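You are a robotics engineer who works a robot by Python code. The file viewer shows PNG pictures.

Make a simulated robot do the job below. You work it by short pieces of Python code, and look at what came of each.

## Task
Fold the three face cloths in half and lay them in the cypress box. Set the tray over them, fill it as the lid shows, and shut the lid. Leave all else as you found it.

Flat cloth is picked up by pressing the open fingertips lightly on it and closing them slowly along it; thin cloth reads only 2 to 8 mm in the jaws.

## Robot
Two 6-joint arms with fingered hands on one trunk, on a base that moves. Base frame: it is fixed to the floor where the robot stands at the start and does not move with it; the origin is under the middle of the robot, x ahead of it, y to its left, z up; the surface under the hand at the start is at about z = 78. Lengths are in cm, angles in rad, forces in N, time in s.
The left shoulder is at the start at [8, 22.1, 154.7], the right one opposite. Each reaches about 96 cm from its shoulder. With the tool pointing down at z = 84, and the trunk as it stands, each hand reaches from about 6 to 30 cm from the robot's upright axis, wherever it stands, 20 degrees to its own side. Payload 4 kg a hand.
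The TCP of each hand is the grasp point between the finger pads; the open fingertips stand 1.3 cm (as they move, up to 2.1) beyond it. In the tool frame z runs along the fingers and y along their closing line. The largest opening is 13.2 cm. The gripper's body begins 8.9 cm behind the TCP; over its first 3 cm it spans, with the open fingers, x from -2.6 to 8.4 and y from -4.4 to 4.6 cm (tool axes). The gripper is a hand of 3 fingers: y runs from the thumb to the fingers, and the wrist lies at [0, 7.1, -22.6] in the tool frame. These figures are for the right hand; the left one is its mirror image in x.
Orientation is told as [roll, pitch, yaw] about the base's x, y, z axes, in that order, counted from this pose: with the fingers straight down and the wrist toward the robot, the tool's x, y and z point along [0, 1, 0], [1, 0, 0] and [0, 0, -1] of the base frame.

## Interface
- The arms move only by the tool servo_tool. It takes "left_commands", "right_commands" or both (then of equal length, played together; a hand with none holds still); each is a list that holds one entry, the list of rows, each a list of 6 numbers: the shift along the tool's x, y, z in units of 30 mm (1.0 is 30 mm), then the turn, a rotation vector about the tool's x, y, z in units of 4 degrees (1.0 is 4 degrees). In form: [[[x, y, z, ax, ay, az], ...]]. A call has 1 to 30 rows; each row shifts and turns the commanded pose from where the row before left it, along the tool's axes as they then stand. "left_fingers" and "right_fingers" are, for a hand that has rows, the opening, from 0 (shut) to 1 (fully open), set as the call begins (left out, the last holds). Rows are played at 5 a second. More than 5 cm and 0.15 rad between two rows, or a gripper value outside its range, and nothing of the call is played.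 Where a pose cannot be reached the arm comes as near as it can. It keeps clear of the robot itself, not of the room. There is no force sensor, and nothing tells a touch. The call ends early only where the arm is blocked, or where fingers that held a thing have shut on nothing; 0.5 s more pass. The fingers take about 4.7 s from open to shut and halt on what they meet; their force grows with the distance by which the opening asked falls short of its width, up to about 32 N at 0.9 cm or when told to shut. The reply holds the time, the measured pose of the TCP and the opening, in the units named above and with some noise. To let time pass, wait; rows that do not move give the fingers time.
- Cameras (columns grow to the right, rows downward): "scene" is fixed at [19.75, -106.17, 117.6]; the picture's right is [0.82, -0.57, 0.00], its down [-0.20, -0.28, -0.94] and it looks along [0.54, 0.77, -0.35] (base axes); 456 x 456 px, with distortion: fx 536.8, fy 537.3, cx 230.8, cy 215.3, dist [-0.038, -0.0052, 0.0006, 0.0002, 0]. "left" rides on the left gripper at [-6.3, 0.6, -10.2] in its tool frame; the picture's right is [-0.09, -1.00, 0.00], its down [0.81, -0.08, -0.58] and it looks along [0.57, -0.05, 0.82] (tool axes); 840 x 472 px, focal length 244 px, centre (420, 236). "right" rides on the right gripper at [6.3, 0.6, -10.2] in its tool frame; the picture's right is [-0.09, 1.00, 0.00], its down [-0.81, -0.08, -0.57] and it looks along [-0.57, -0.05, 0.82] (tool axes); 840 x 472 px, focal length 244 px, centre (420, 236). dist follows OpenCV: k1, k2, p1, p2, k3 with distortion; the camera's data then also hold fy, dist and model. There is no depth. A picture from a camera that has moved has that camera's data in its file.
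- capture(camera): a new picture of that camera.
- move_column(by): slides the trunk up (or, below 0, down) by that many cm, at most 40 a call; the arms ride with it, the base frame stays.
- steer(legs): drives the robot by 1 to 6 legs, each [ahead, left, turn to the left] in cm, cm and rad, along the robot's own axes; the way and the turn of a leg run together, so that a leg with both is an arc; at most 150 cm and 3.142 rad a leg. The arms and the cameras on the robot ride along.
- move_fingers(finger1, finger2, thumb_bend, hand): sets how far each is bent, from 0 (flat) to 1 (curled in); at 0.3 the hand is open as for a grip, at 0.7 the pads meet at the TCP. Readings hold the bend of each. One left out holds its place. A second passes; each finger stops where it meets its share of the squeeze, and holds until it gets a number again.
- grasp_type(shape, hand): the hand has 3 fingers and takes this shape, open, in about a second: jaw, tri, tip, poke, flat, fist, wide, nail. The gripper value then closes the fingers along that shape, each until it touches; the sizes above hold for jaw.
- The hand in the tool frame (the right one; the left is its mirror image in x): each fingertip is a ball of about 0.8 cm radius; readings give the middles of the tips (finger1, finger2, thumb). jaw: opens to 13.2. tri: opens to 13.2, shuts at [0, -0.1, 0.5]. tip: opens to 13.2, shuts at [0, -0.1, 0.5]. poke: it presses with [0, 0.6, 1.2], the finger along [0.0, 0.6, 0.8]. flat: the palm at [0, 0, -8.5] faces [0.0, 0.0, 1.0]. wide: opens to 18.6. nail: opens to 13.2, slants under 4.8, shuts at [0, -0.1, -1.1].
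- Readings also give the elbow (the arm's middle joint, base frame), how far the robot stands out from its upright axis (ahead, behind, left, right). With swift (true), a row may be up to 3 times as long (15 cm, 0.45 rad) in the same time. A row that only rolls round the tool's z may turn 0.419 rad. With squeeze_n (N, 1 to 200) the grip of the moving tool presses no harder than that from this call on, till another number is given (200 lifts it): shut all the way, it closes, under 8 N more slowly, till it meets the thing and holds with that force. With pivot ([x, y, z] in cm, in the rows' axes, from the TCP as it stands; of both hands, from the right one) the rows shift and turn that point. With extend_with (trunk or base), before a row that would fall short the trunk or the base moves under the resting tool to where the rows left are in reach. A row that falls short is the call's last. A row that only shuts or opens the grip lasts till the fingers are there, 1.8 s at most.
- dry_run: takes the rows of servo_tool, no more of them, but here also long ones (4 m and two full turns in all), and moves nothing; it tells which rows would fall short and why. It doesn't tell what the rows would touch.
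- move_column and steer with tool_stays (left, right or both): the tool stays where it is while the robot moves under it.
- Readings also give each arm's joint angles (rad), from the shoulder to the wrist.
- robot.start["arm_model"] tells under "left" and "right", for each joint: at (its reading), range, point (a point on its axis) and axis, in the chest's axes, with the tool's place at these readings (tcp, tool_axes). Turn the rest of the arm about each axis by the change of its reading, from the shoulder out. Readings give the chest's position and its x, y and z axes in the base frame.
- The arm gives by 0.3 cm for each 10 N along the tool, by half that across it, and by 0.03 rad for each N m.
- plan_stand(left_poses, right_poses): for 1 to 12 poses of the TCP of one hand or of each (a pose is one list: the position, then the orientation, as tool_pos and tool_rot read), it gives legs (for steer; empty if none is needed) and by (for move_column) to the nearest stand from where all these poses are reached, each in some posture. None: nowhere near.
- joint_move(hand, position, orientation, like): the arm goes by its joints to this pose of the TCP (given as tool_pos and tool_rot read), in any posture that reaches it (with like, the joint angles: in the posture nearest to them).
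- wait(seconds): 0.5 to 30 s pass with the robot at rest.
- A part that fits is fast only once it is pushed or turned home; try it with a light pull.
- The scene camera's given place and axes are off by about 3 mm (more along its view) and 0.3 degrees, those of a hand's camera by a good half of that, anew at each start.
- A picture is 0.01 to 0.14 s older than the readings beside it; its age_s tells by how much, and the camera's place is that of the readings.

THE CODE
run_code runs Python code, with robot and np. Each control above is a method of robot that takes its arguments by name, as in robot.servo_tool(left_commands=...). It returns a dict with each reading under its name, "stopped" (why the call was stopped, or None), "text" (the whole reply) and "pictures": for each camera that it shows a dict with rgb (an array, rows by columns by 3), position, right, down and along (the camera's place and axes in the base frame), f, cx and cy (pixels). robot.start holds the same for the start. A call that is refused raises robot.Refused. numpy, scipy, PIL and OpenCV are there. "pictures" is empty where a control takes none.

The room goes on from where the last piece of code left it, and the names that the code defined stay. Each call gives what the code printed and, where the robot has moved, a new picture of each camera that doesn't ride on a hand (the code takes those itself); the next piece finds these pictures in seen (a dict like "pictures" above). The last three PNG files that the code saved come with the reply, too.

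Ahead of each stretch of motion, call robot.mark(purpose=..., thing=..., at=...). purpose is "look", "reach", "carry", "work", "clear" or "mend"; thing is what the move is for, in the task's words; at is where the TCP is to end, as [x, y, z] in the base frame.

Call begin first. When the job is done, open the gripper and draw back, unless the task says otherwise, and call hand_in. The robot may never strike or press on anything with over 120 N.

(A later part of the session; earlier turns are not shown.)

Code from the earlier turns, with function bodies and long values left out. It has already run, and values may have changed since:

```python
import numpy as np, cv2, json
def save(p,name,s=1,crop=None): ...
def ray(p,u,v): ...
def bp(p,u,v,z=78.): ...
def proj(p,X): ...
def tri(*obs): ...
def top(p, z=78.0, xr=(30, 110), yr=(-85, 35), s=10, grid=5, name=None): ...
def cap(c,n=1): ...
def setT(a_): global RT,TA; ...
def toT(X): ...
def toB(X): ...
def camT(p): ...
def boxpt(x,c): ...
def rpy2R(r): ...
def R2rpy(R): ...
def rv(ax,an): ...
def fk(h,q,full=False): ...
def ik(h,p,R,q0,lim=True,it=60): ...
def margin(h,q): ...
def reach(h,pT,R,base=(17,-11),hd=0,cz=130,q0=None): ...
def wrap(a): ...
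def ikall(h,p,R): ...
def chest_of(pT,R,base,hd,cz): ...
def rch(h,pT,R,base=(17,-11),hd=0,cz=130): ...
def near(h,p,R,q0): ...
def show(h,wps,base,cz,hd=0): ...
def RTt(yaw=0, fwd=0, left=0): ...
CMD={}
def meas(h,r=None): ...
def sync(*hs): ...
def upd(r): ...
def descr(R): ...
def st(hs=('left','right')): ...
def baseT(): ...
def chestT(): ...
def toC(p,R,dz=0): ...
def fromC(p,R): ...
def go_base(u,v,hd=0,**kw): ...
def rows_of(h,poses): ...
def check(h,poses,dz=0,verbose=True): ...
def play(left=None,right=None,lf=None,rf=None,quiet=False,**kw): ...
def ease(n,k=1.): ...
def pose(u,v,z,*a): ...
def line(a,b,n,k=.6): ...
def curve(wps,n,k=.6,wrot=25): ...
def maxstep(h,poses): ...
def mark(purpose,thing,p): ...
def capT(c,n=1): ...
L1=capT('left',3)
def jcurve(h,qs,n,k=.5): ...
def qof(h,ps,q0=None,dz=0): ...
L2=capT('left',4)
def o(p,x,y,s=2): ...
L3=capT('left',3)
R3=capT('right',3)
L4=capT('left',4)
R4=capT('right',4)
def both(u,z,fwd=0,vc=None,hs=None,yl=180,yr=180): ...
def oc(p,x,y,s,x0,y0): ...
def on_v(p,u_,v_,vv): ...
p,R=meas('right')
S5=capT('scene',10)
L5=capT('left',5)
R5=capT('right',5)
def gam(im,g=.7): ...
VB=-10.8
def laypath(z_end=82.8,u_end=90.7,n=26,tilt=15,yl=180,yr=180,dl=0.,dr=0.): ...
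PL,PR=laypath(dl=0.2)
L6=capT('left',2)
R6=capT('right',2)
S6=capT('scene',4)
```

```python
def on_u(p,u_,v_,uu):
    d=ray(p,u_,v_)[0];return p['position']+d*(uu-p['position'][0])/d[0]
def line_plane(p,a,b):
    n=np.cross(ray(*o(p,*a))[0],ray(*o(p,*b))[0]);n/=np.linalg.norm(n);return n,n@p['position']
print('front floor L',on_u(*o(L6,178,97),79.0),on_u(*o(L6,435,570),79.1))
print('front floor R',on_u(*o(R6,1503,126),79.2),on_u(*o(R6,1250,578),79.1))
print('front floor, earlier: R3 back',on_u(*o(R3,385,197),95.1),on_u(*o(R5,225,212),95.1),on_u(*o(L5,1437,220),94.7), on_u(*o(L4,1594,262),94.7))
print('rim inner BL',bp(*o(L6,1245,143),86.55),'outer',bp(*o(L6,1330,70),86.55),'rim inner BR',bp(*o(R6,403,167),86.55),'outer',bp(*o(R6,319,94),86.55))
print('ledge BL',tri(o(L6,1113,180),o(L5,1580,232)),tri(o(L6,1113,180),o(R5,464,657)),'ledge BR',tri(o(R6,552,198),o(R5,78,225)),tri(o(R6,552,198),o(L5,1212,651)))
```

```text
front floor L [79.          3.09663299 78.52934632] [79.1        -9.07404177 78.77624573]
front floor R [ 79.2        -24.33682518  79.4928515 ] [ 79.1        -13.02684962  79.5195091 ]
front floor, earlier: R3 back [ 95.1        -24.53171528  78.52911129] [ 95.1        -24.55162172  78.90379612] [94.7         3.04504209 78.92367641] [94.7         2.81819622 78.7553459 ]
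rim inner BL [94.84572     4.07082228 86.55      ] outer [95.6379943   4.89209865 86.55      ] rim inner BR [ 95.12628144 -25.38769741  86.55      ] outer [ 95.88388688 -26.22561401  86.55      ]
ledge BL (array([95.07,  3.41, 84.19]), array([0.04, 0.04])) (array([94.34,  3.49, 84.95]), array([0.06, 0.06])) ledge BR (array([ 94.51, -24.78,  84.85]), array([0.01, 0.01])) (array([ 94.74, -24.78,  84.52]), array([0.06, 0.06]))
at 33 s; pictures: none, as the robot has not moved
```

```python
def bi(W,n,k=.8,dl=0.,dr=0.,vc=None,hs=None,yl=180,yr=180):
    B=[both(u,z,f,VB if vc is None else vc,hs,yl,yr) for u,z,f in W]
    return curve([CMD['left']]+[(w[0][0]+[dl,0,0],w[0][1]) for w in B],n,k),curve([CMD['right']]+[(w[1][0]+[dr,0,0],w[1][1]) for w in B],n,k)
mark('mend','pink face cloth',[74.5,VB,97])
PL,PR=bi([(88,91,10),(82,98.5,4),(77,99,0),(74.5,96.5,0)],18,dl=.5)
check('left',PL);check('right',PR)
play(PL,PR)
S5=capT('scene',3);save(S5,'a.png',5,(100,80,350,300))
LAYW=[(78,91.5,0),(82.3,88.6,0),(84.8,86,0),(86.3,83.5,3),(88,82.1,10),(91,82,20)]
PL,PR=bi(LAYW,28,.6,dl=.5)
check('left',PL);check('right',PR)
```

```text
left n 18 min margin 0.10 max step 0.09 end q [-0.32  0.3   0.    1.87 -0.2  -1.49 -2.88]
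right n 18 min margin 0.09 max step 0.09 end q [-0.31  0.29  0.    1.89 -0.2  -1.5  -2.89]
t 36.9 stopped None
left [75.05 -2.53 96.55] yaw -179.9 fwd 0.1 left 0.0 err [ 0.05 -0.03  0.05] [ 0.  -0.1  0.1] gap 1.27 q [-0.312, 0.293, 0.0, 1.883, -0.204, -1.501, -2.883]
right [ 74.54 -19.07  96.4 ] yaw -179.7 fwd 0.3 left 0.1 err [ 0.04  0.03 -0.1 ] [ 0.1 -0.3  0.3] gap 1.2 q [-0.318, 0.279, 0.0, 1.899, -0.197, -1.497, -2.889]
left n 28 min margin 0.12 max step 0.06 end q [-0.26  0.46  0.    1.08 -0.45 -0.55 -2.62]
right n 28 min margin 0.11 max step 0.06 end q [-0.26  0.44  0.    1.11 -0.43 -0.55 -2.64]
at 37 s; pictures: scene, a.png
```

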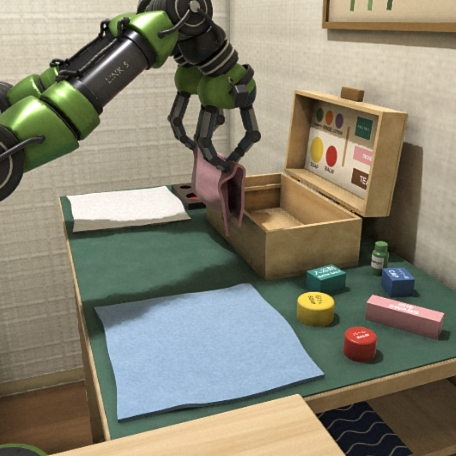

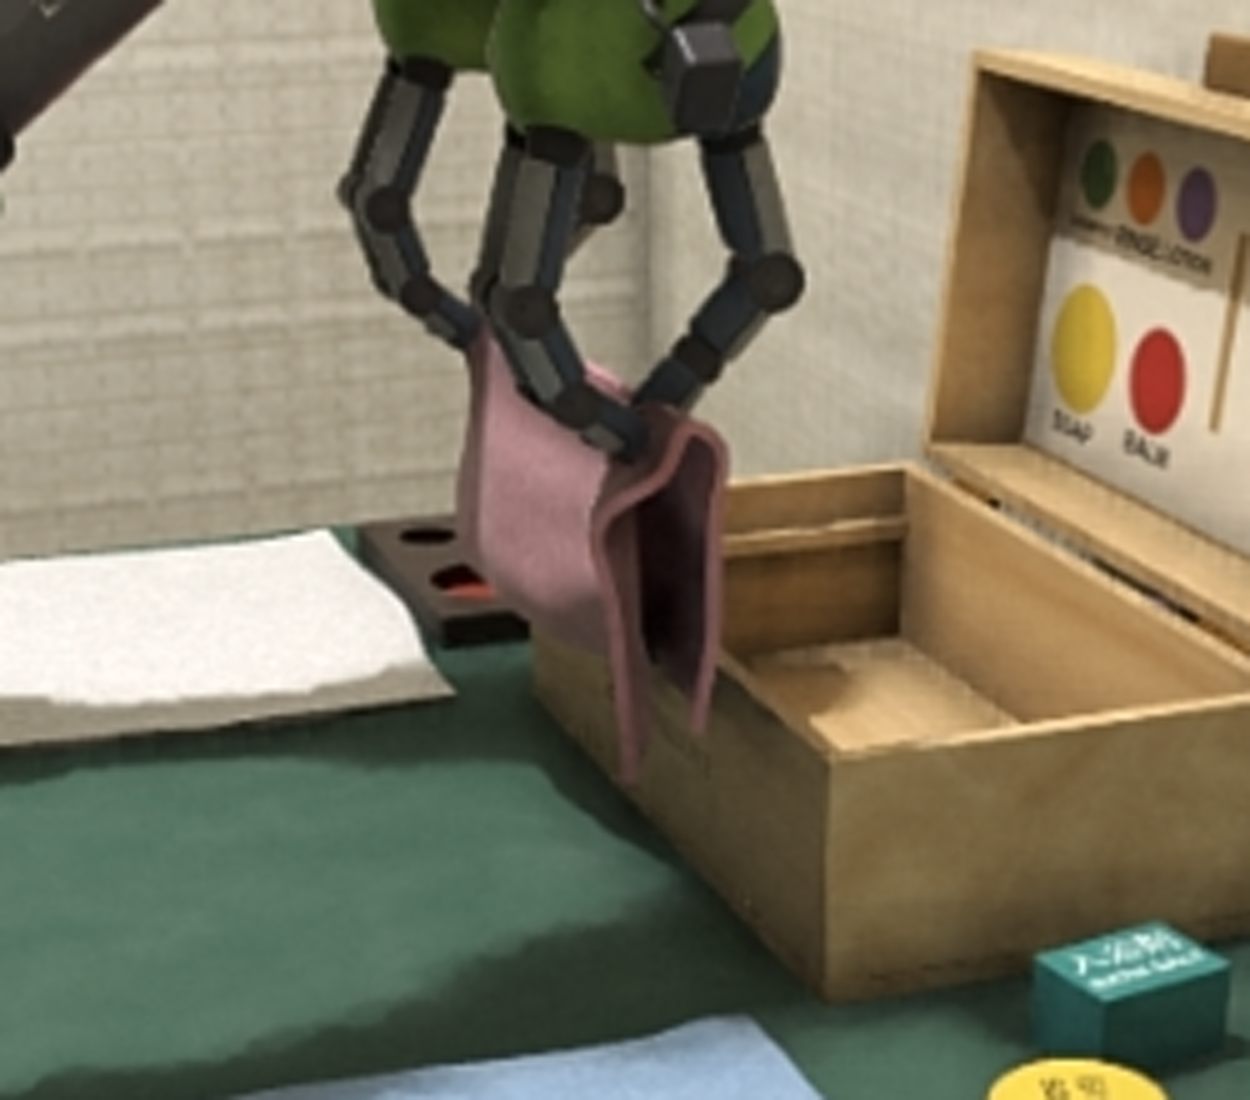

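```python
LAYW=[(75,93,0),(78,90.3,0),(82.3,88.6,0),(84.8,86,0),(86.3,83.5,3),(88,82.1,10),(91,82,20)]
PL,PR=bi(LAYW,30,.5,dl=.5)
check('left',PL);check('right',PR)
mark('carry','pink face cloth',[91,VB,82])
play(PL,PR)
L6=capT('left',2);R6=capT('right',2);S6=capT('scene',4)
save(gam(L6['rgb']),'a.png',2);save(gam(R6['rgb']),'b.png',2);save(S6,'c.png',5,(170,80,420,300))
```

```text
left n 30 min margin 0.12 max step 0.06 end q [-0.26  0.46  0.    1.08 -0.45 -0.55 -2.62]
right n 30 min margin 0.12 max step 0.06 end q [-0.26  0.44  0.    1.11 -0.43 -0.55 -2.64]
t 43.5 stopped None
left [91.58 -2.55 82.01] yaw -179.9 fwd 20.0 left -0.2 err [ 0.08 -0.05  0.01] [-0.2  0.   0. ] gap 1.22 q [-0.258, 0.443, 0.0, 1.112, -0.429, -0.56, -2.635]
right [ 91.06 -18.97  81.86] yaw -179.5 fwd 19.9 left -0.0 err [ 0.06  0.13 -0.14] [-0.2  0.1  0.4] gap 1.01 q [-0.265, 0.431, 0.0, 1.126, -0.424, -0.564, -2.649]
at 43 s; pictures: scene, a.png, b.png, c.png
```

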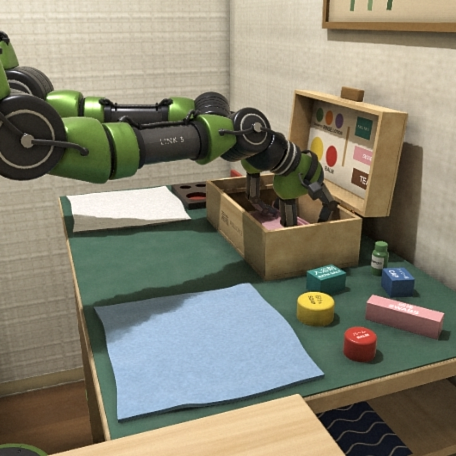

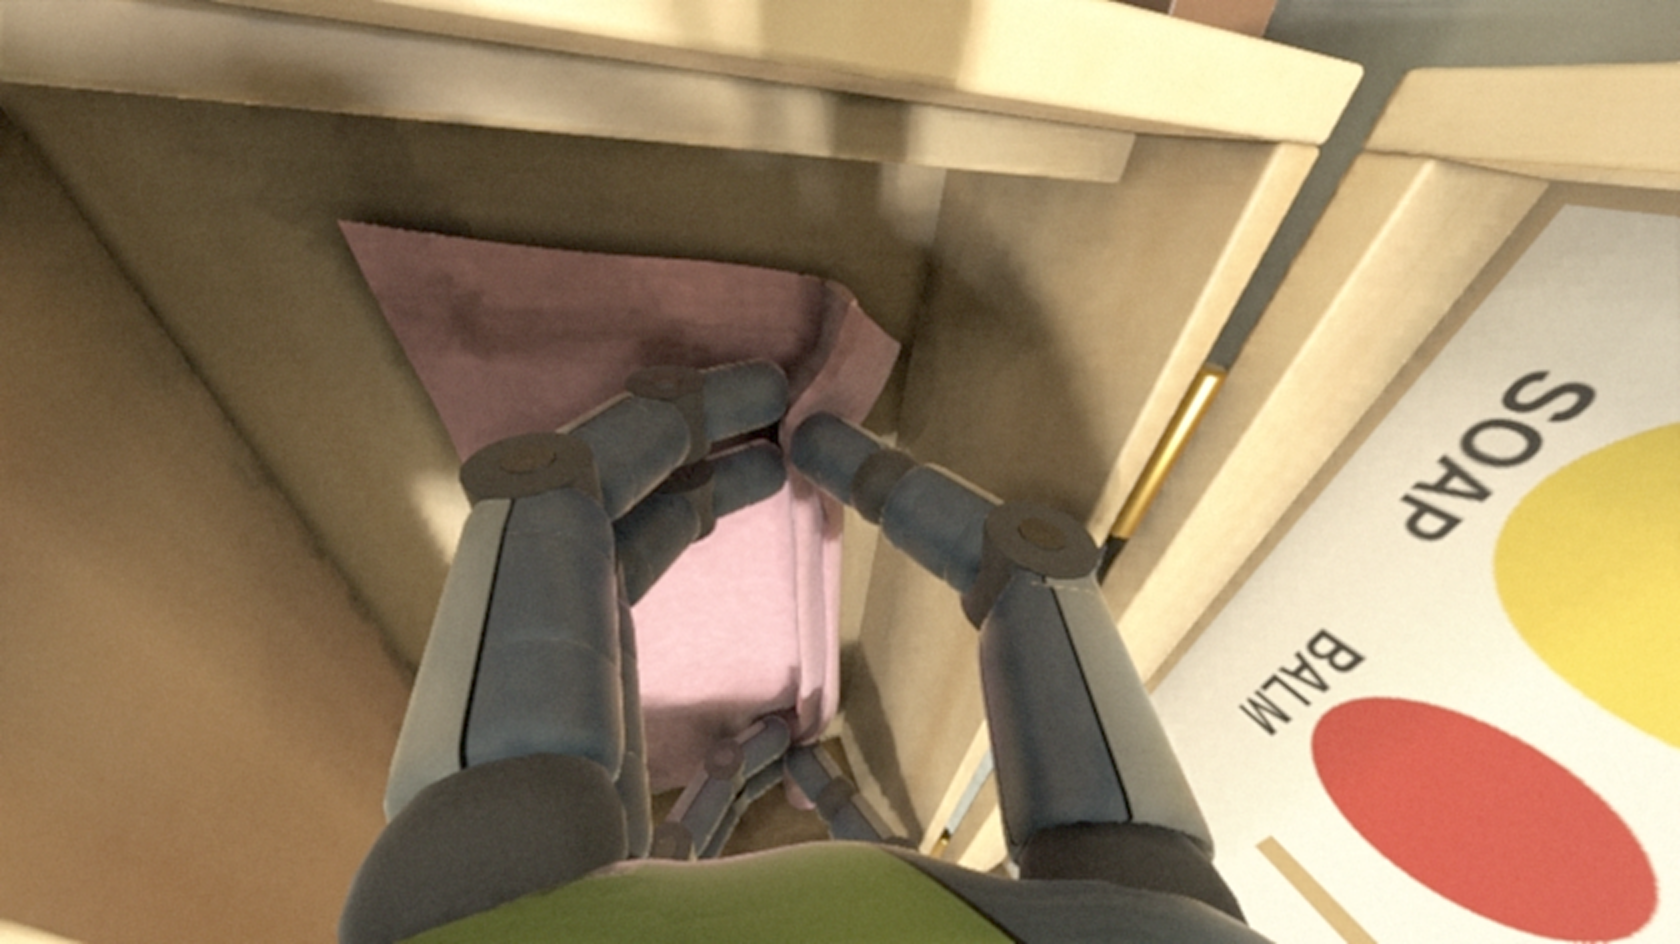

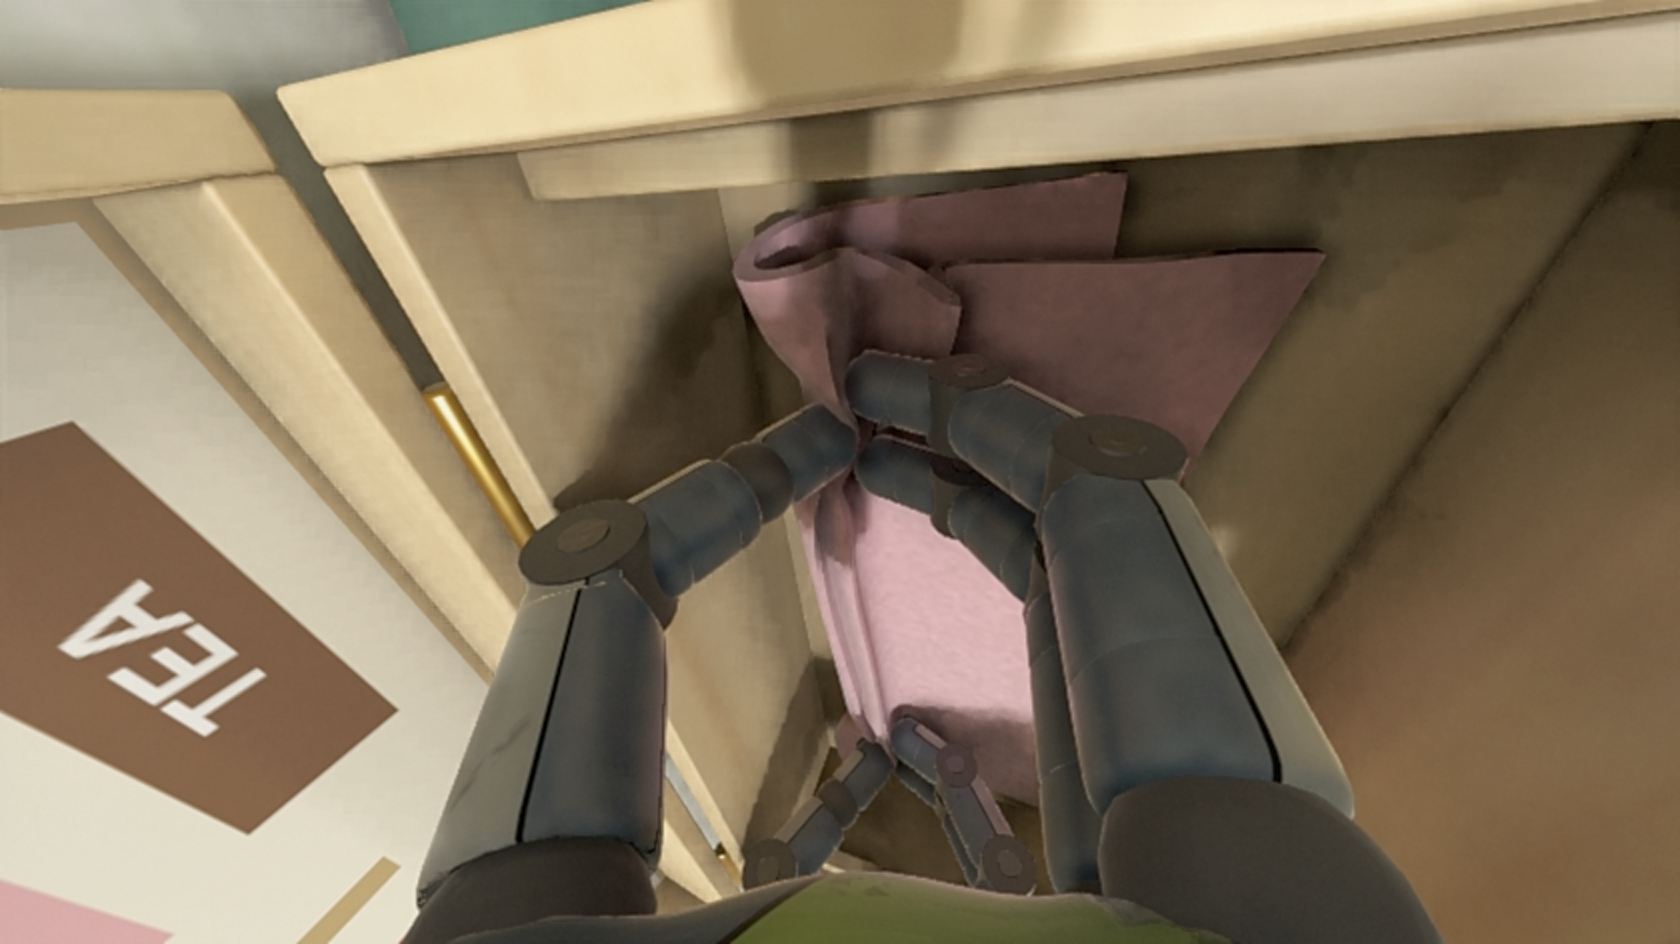

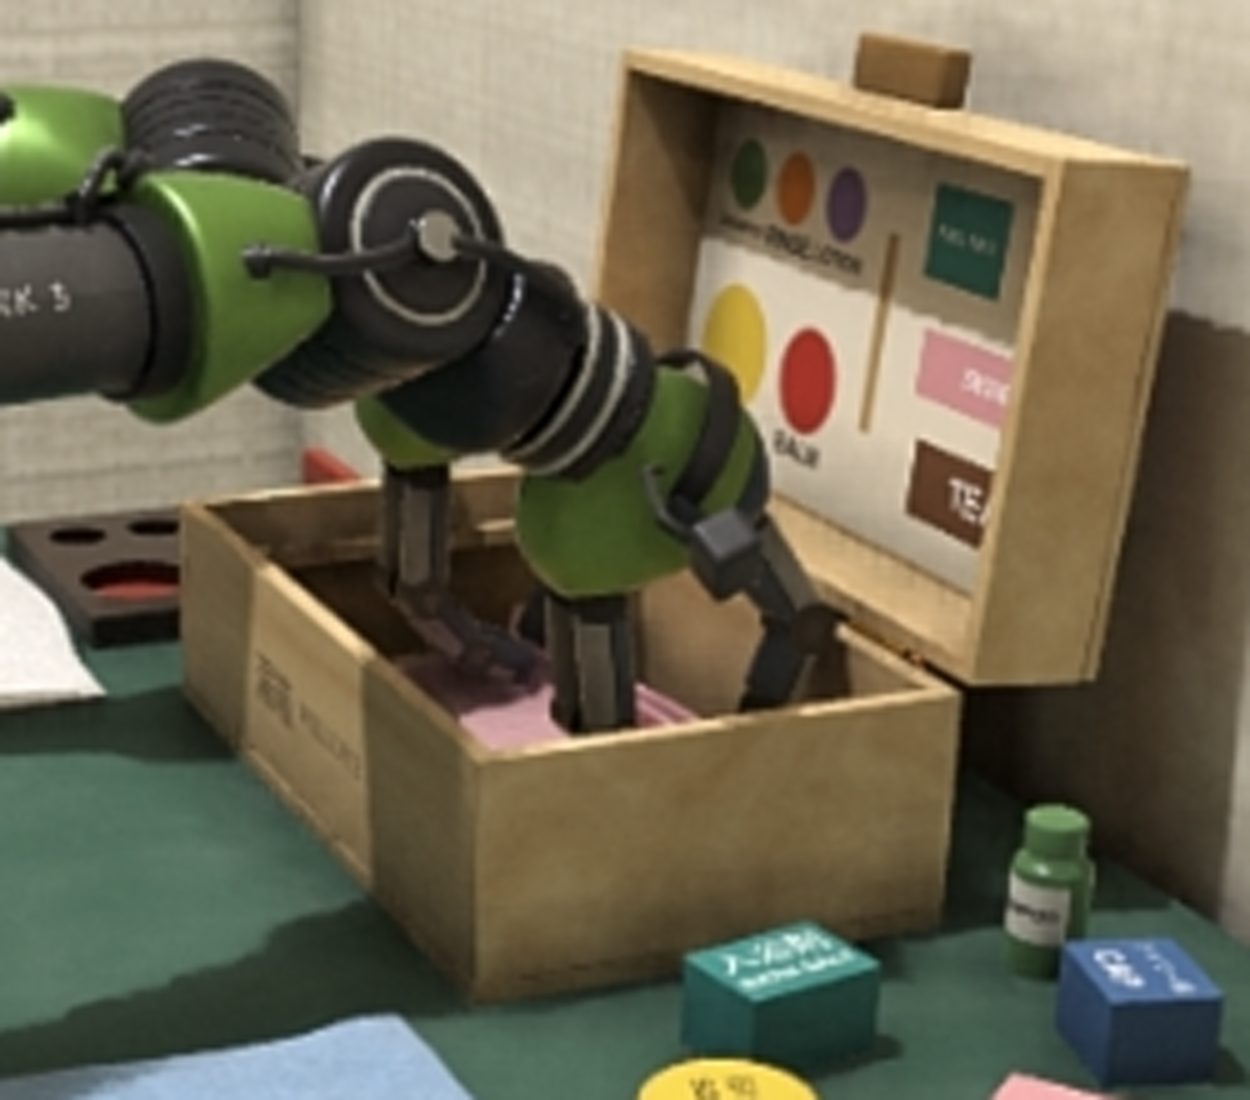

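```python
print('top right',bp(*o(R6,1323,252),79.6),'bottom right',bp(*o(R6,1127,172),79.3),'top left',bp(*o(L6,339,220),79.6))
print('apex right',[bp(*o(R6,735,268),z).round(1) for z in (81,82,83)])
def gcam(p,g=.6): q=dict(p);q['rgb']=gam(p['rgb'],g);return q
top(gcam(R6),79.5,(76,98),(-28,6),30,2,'a.png');top(gcam(L6),79.5,(76,98),(-28,6),30,2,'b.png')
```

```text
top right [ 82.30237402 -22.73780449  79.6       ] bottom right [ 85.6970672  -24.14154593  79.3       ] top left [82.74467942  1.62279552 79.6       ]
apex right [array([ 93.6, -22.9,  81. ]), array([ 93. , -23.1,  82. ]), array([ 92.3, -23.3,  83. ])]
at 43 s; pictures: a.png, b.png
```

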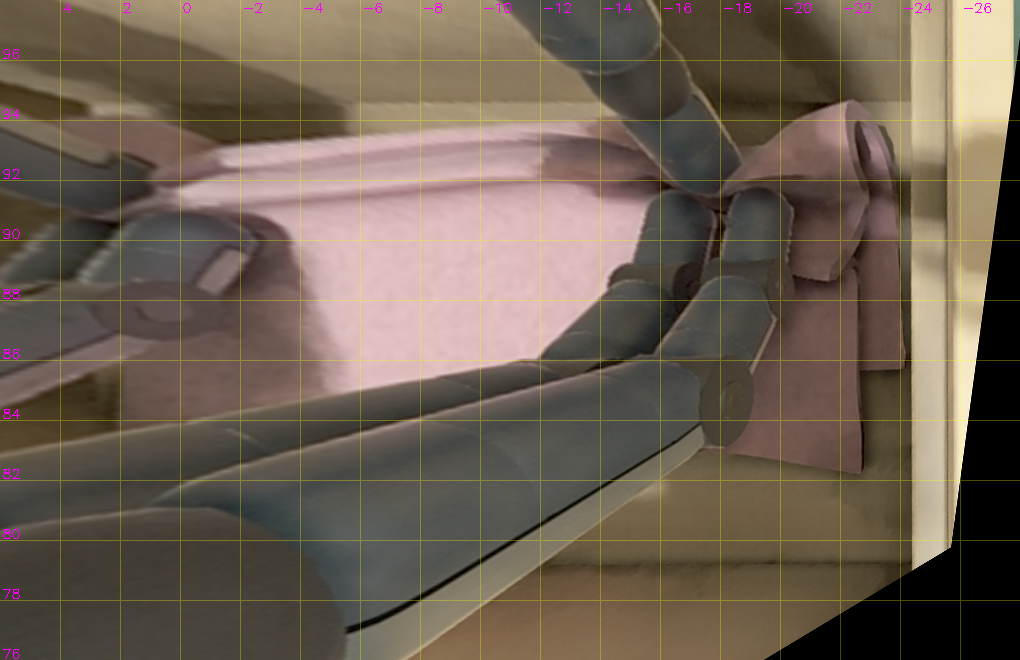

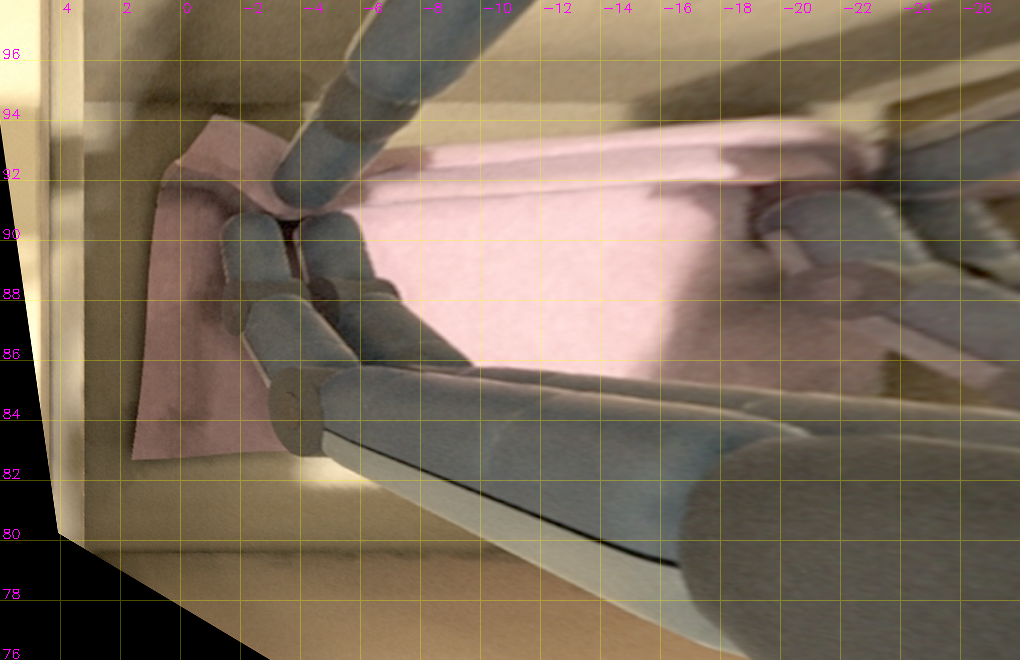

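```python
mark('mend','pink face cloth',[84.2,VB,82])
PL,PR=bi([(91.3,87,20),(92.8,92.3,20),(93.4,91.6,20)],14,.8,dl=.6)
check('left',PL);check('right',PR)
play(PL,PR)
S5=capT('scene',3);save(S5,'c.png',5,(170,80,420,300))
PL,PR=bi([(90,89.2,14),(86.6,85.8,2),(85,83.4,-8),(84.3,82,-14)],22,.5,dl=.7)
check('left',PL);check('right',PR)
play(PL,PR)
L6=capT('left',2);R6=capT('right',2)
save(gam(L6['rgb']),'a.png',2);save(gam(R6['rgb']),'b.png',2)
```

```text
left n 14 min margin 0.21 max step 0.03 end q [-0.25  0.53  0.    1.25 -0.32 -0.76 -2.78]
right n 14 min margin 0.20 max step 0.03 end q [-0.25  0.51  0.    1.28 -0.31 -0.77 -2.8 ]
t 46.7 stopped None
left [94.03 -2.51 91.65] yaw -179.9 fwd 20.1 left -0.2 err [ 0.03 -0.01  0.05] [-0.2 -0.1  0. ] gap 1.22 q [-0.246, 0.513, 0.0, 1.279, -0.307, -0.778, -2.791]
right [ 93.48 -19.03  91.44] yaw -179.6 fwd 19.9 left -0.0 err [ 0.08  0.07 -0.16] [-0.2  0.1  0.4] gap 1.01 q [-0.253, 0.501, 0.0, 1.295, -0.304, -0.782, -2.801]
left n 22 min margin 0.13 max step 0.04 end q [-0.23  0.66  0.    0.88 -0.12 -1.1  -2.88]
right n 22 min margin 0.12 max step 0.04 end q [-0.23  0.63  0.    0.93 -0.11 -1.12 -2.89]
t 52.1 stopped None
left [85.06 -2.51 82.02] yaw -179.9 fwd -13.9 left 0.1 err [ 0.06 -0.01  0.02] [ 0.1 -0.1  0.1] gap 1.18 q [-0.232, 0.648, 0.0, 0.913, -0.117, -1.115, -2.88]
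right [ 84.34 -18.99  81.86] yaw -179.6 fwd -14.1 left 0.0 err [ 0.04  0.11 -0.14] [0.1 0.1 0.4] gap 0.89 q [-0.237, 0.627, 0.0, 0.944, -0.11, -1.127, -2.889]
at 52 s; pictures: scene, c.png, a.png, b.png
```

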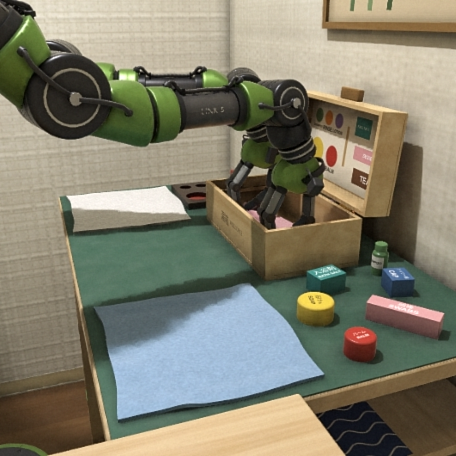

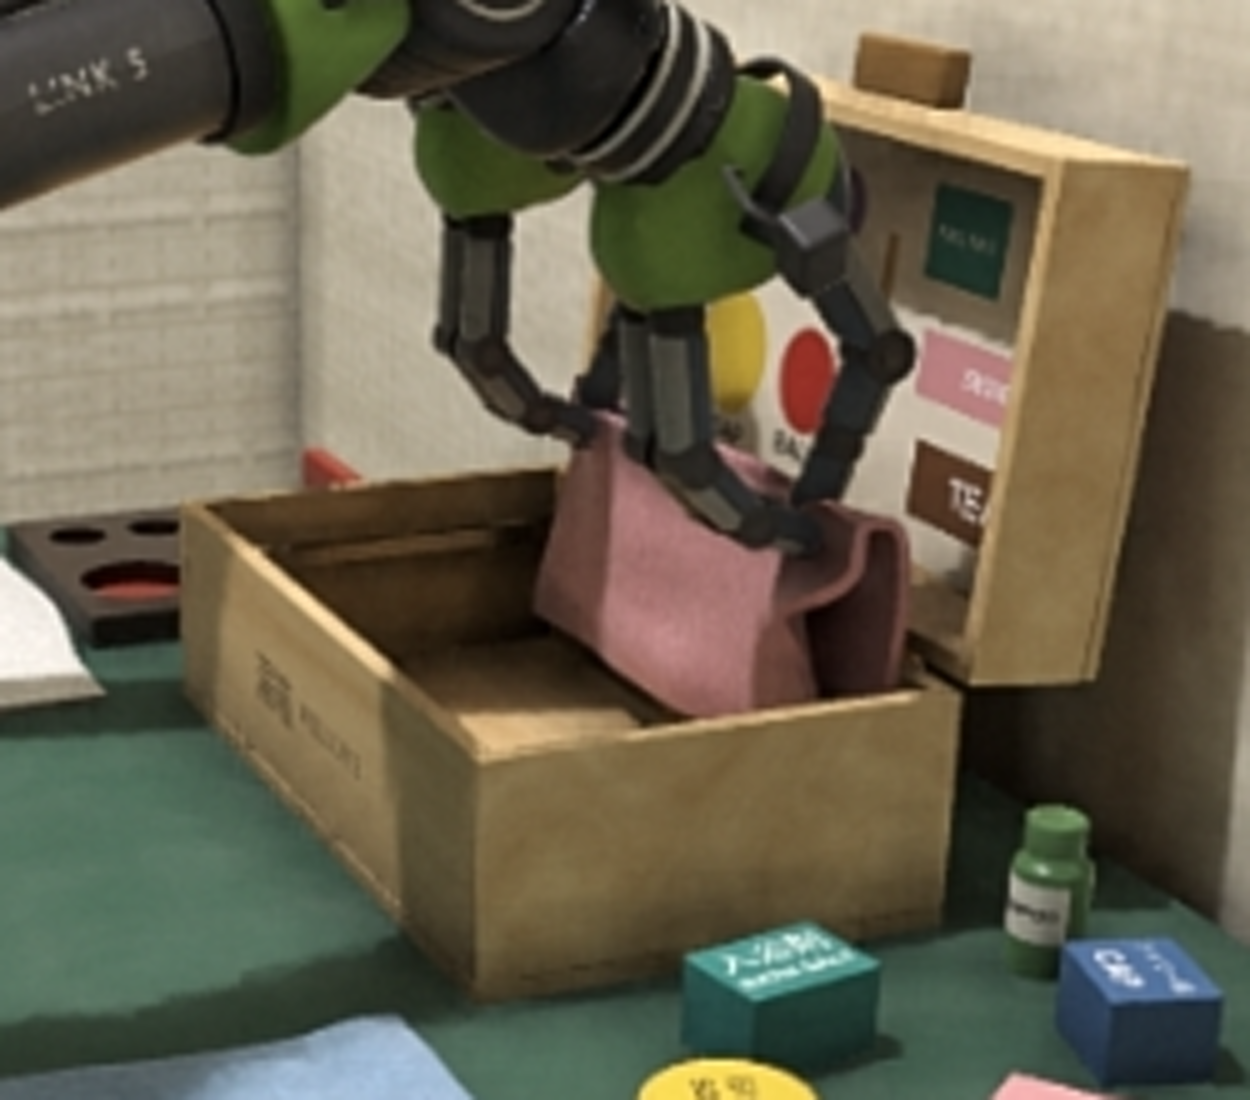

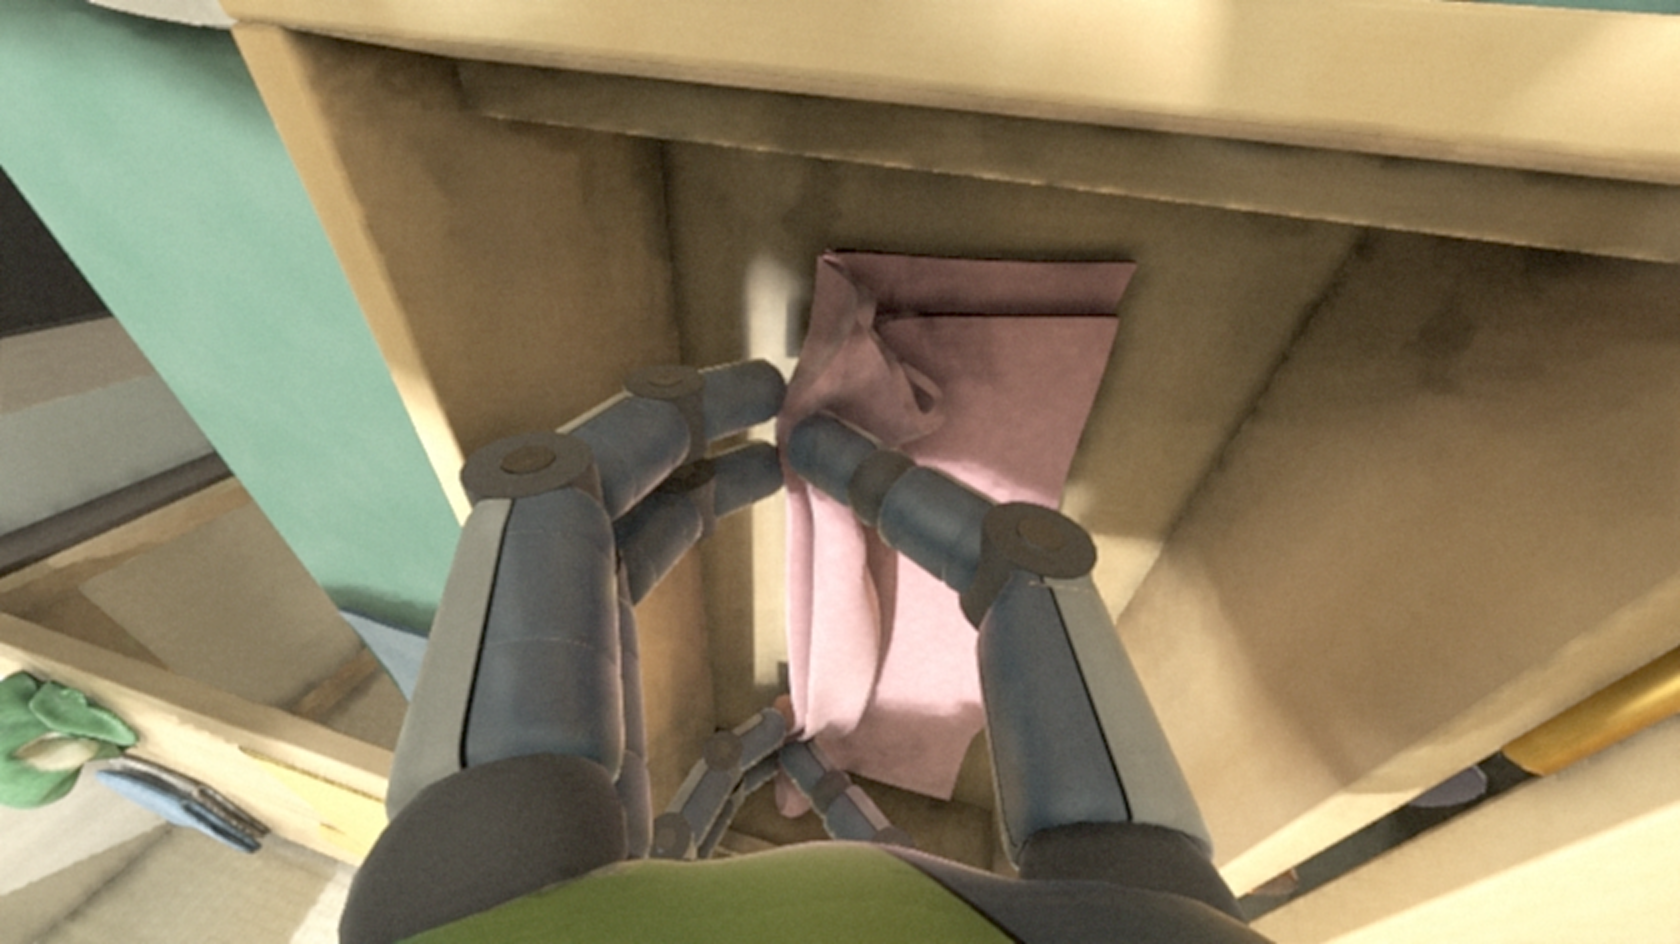

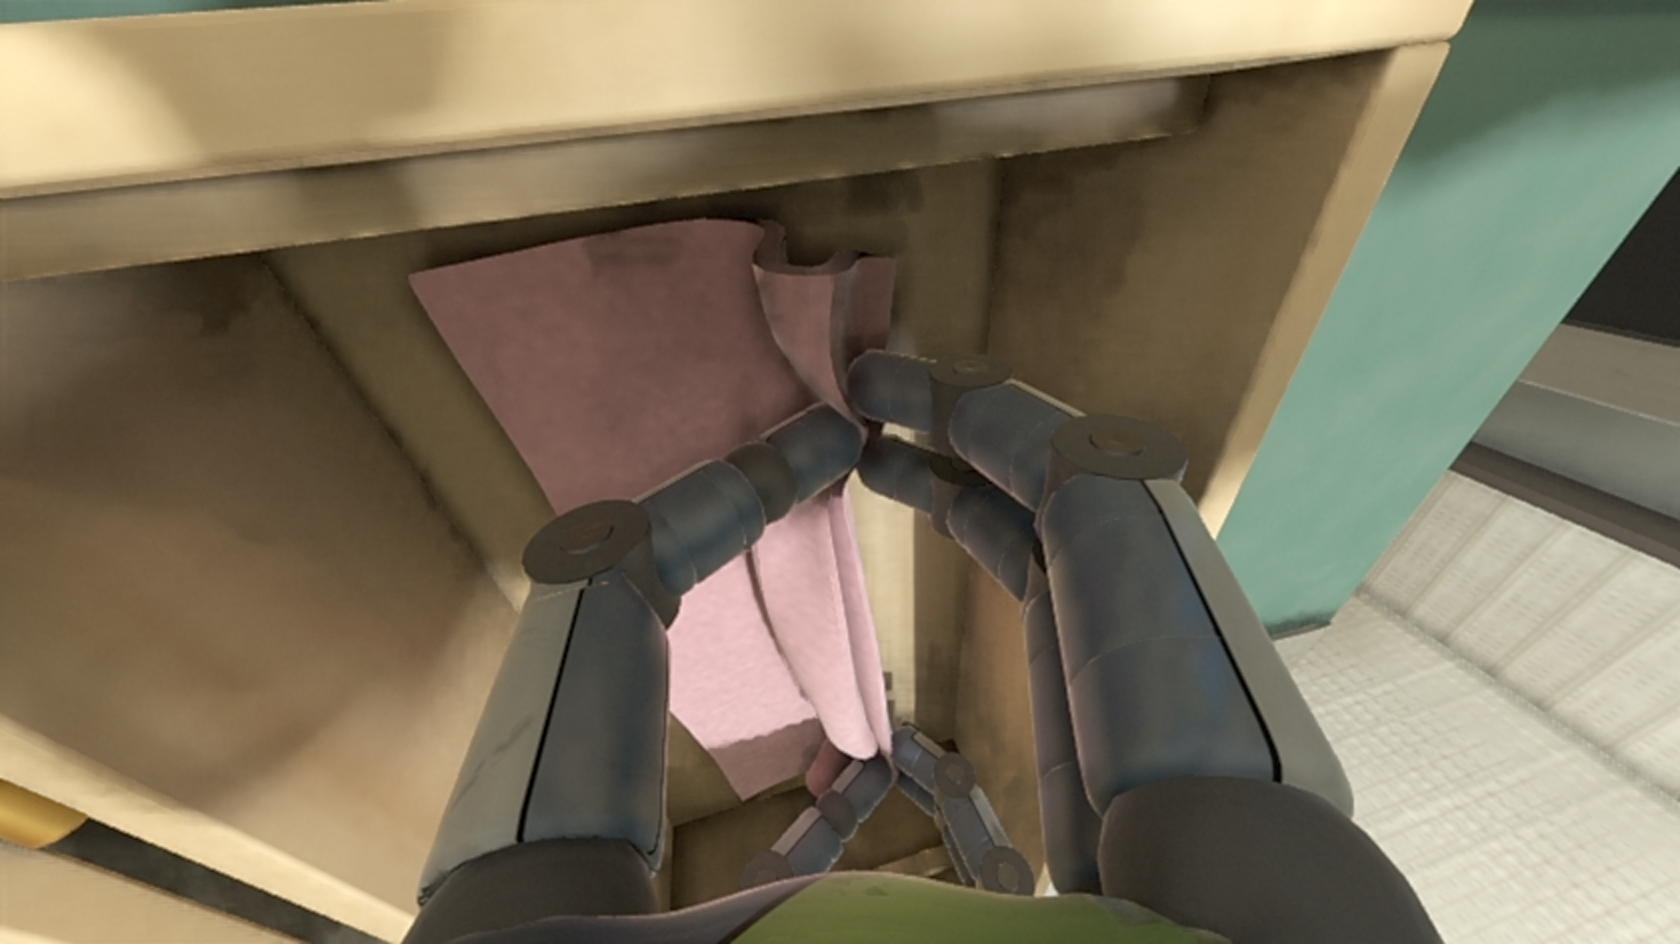

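```python
mark('clear','pink face cloth',[78,VB,93])
PL,PR=bi([(83.9,82.6,-14),(83.4,84,-13)],6,.3,dl=.7)
play(PL,PR,lf=.26,rf=.26,quiet=True)
PL,PR=bi([(83,89,-8),(79,93.5,0)],9,.6)
play(PL,PR,lf=.34,rf=.34)
L7=capT('left',3);R7=capT('right',3);S7=capT('scene',4)
save(gam(L7['rgb'],.8),'a.png',2);save(gam(R7['rgb'],.8),'b.png',2);save(S7,'c.png',5,(170,80,420,300))
```

```text
t 56.2 stopped None
left [79.07 -2.49 93.48] yaw -179.9 fwd -0.1 left -0.1 err [ 0.07  0.01 -0.02] [-0.1  0.1  0.1] gap 4.49 q [-0.286, 0.354, 0.0, 1.696, -0.187, -1.377, -2.88]
right [ 79.1  -19.02  93.36] yaw -179.7 fwd -0.2 left 0.1 err [ 0.1   0.08 -0.14] [0.1 0.2 0.3] gap 4.61 q [-0.288, 0.358, 0.0, 1.689, -0.182, -1.372, -2.887]
at 56 s; pictures: scene, a.png, b.png, c.png
```

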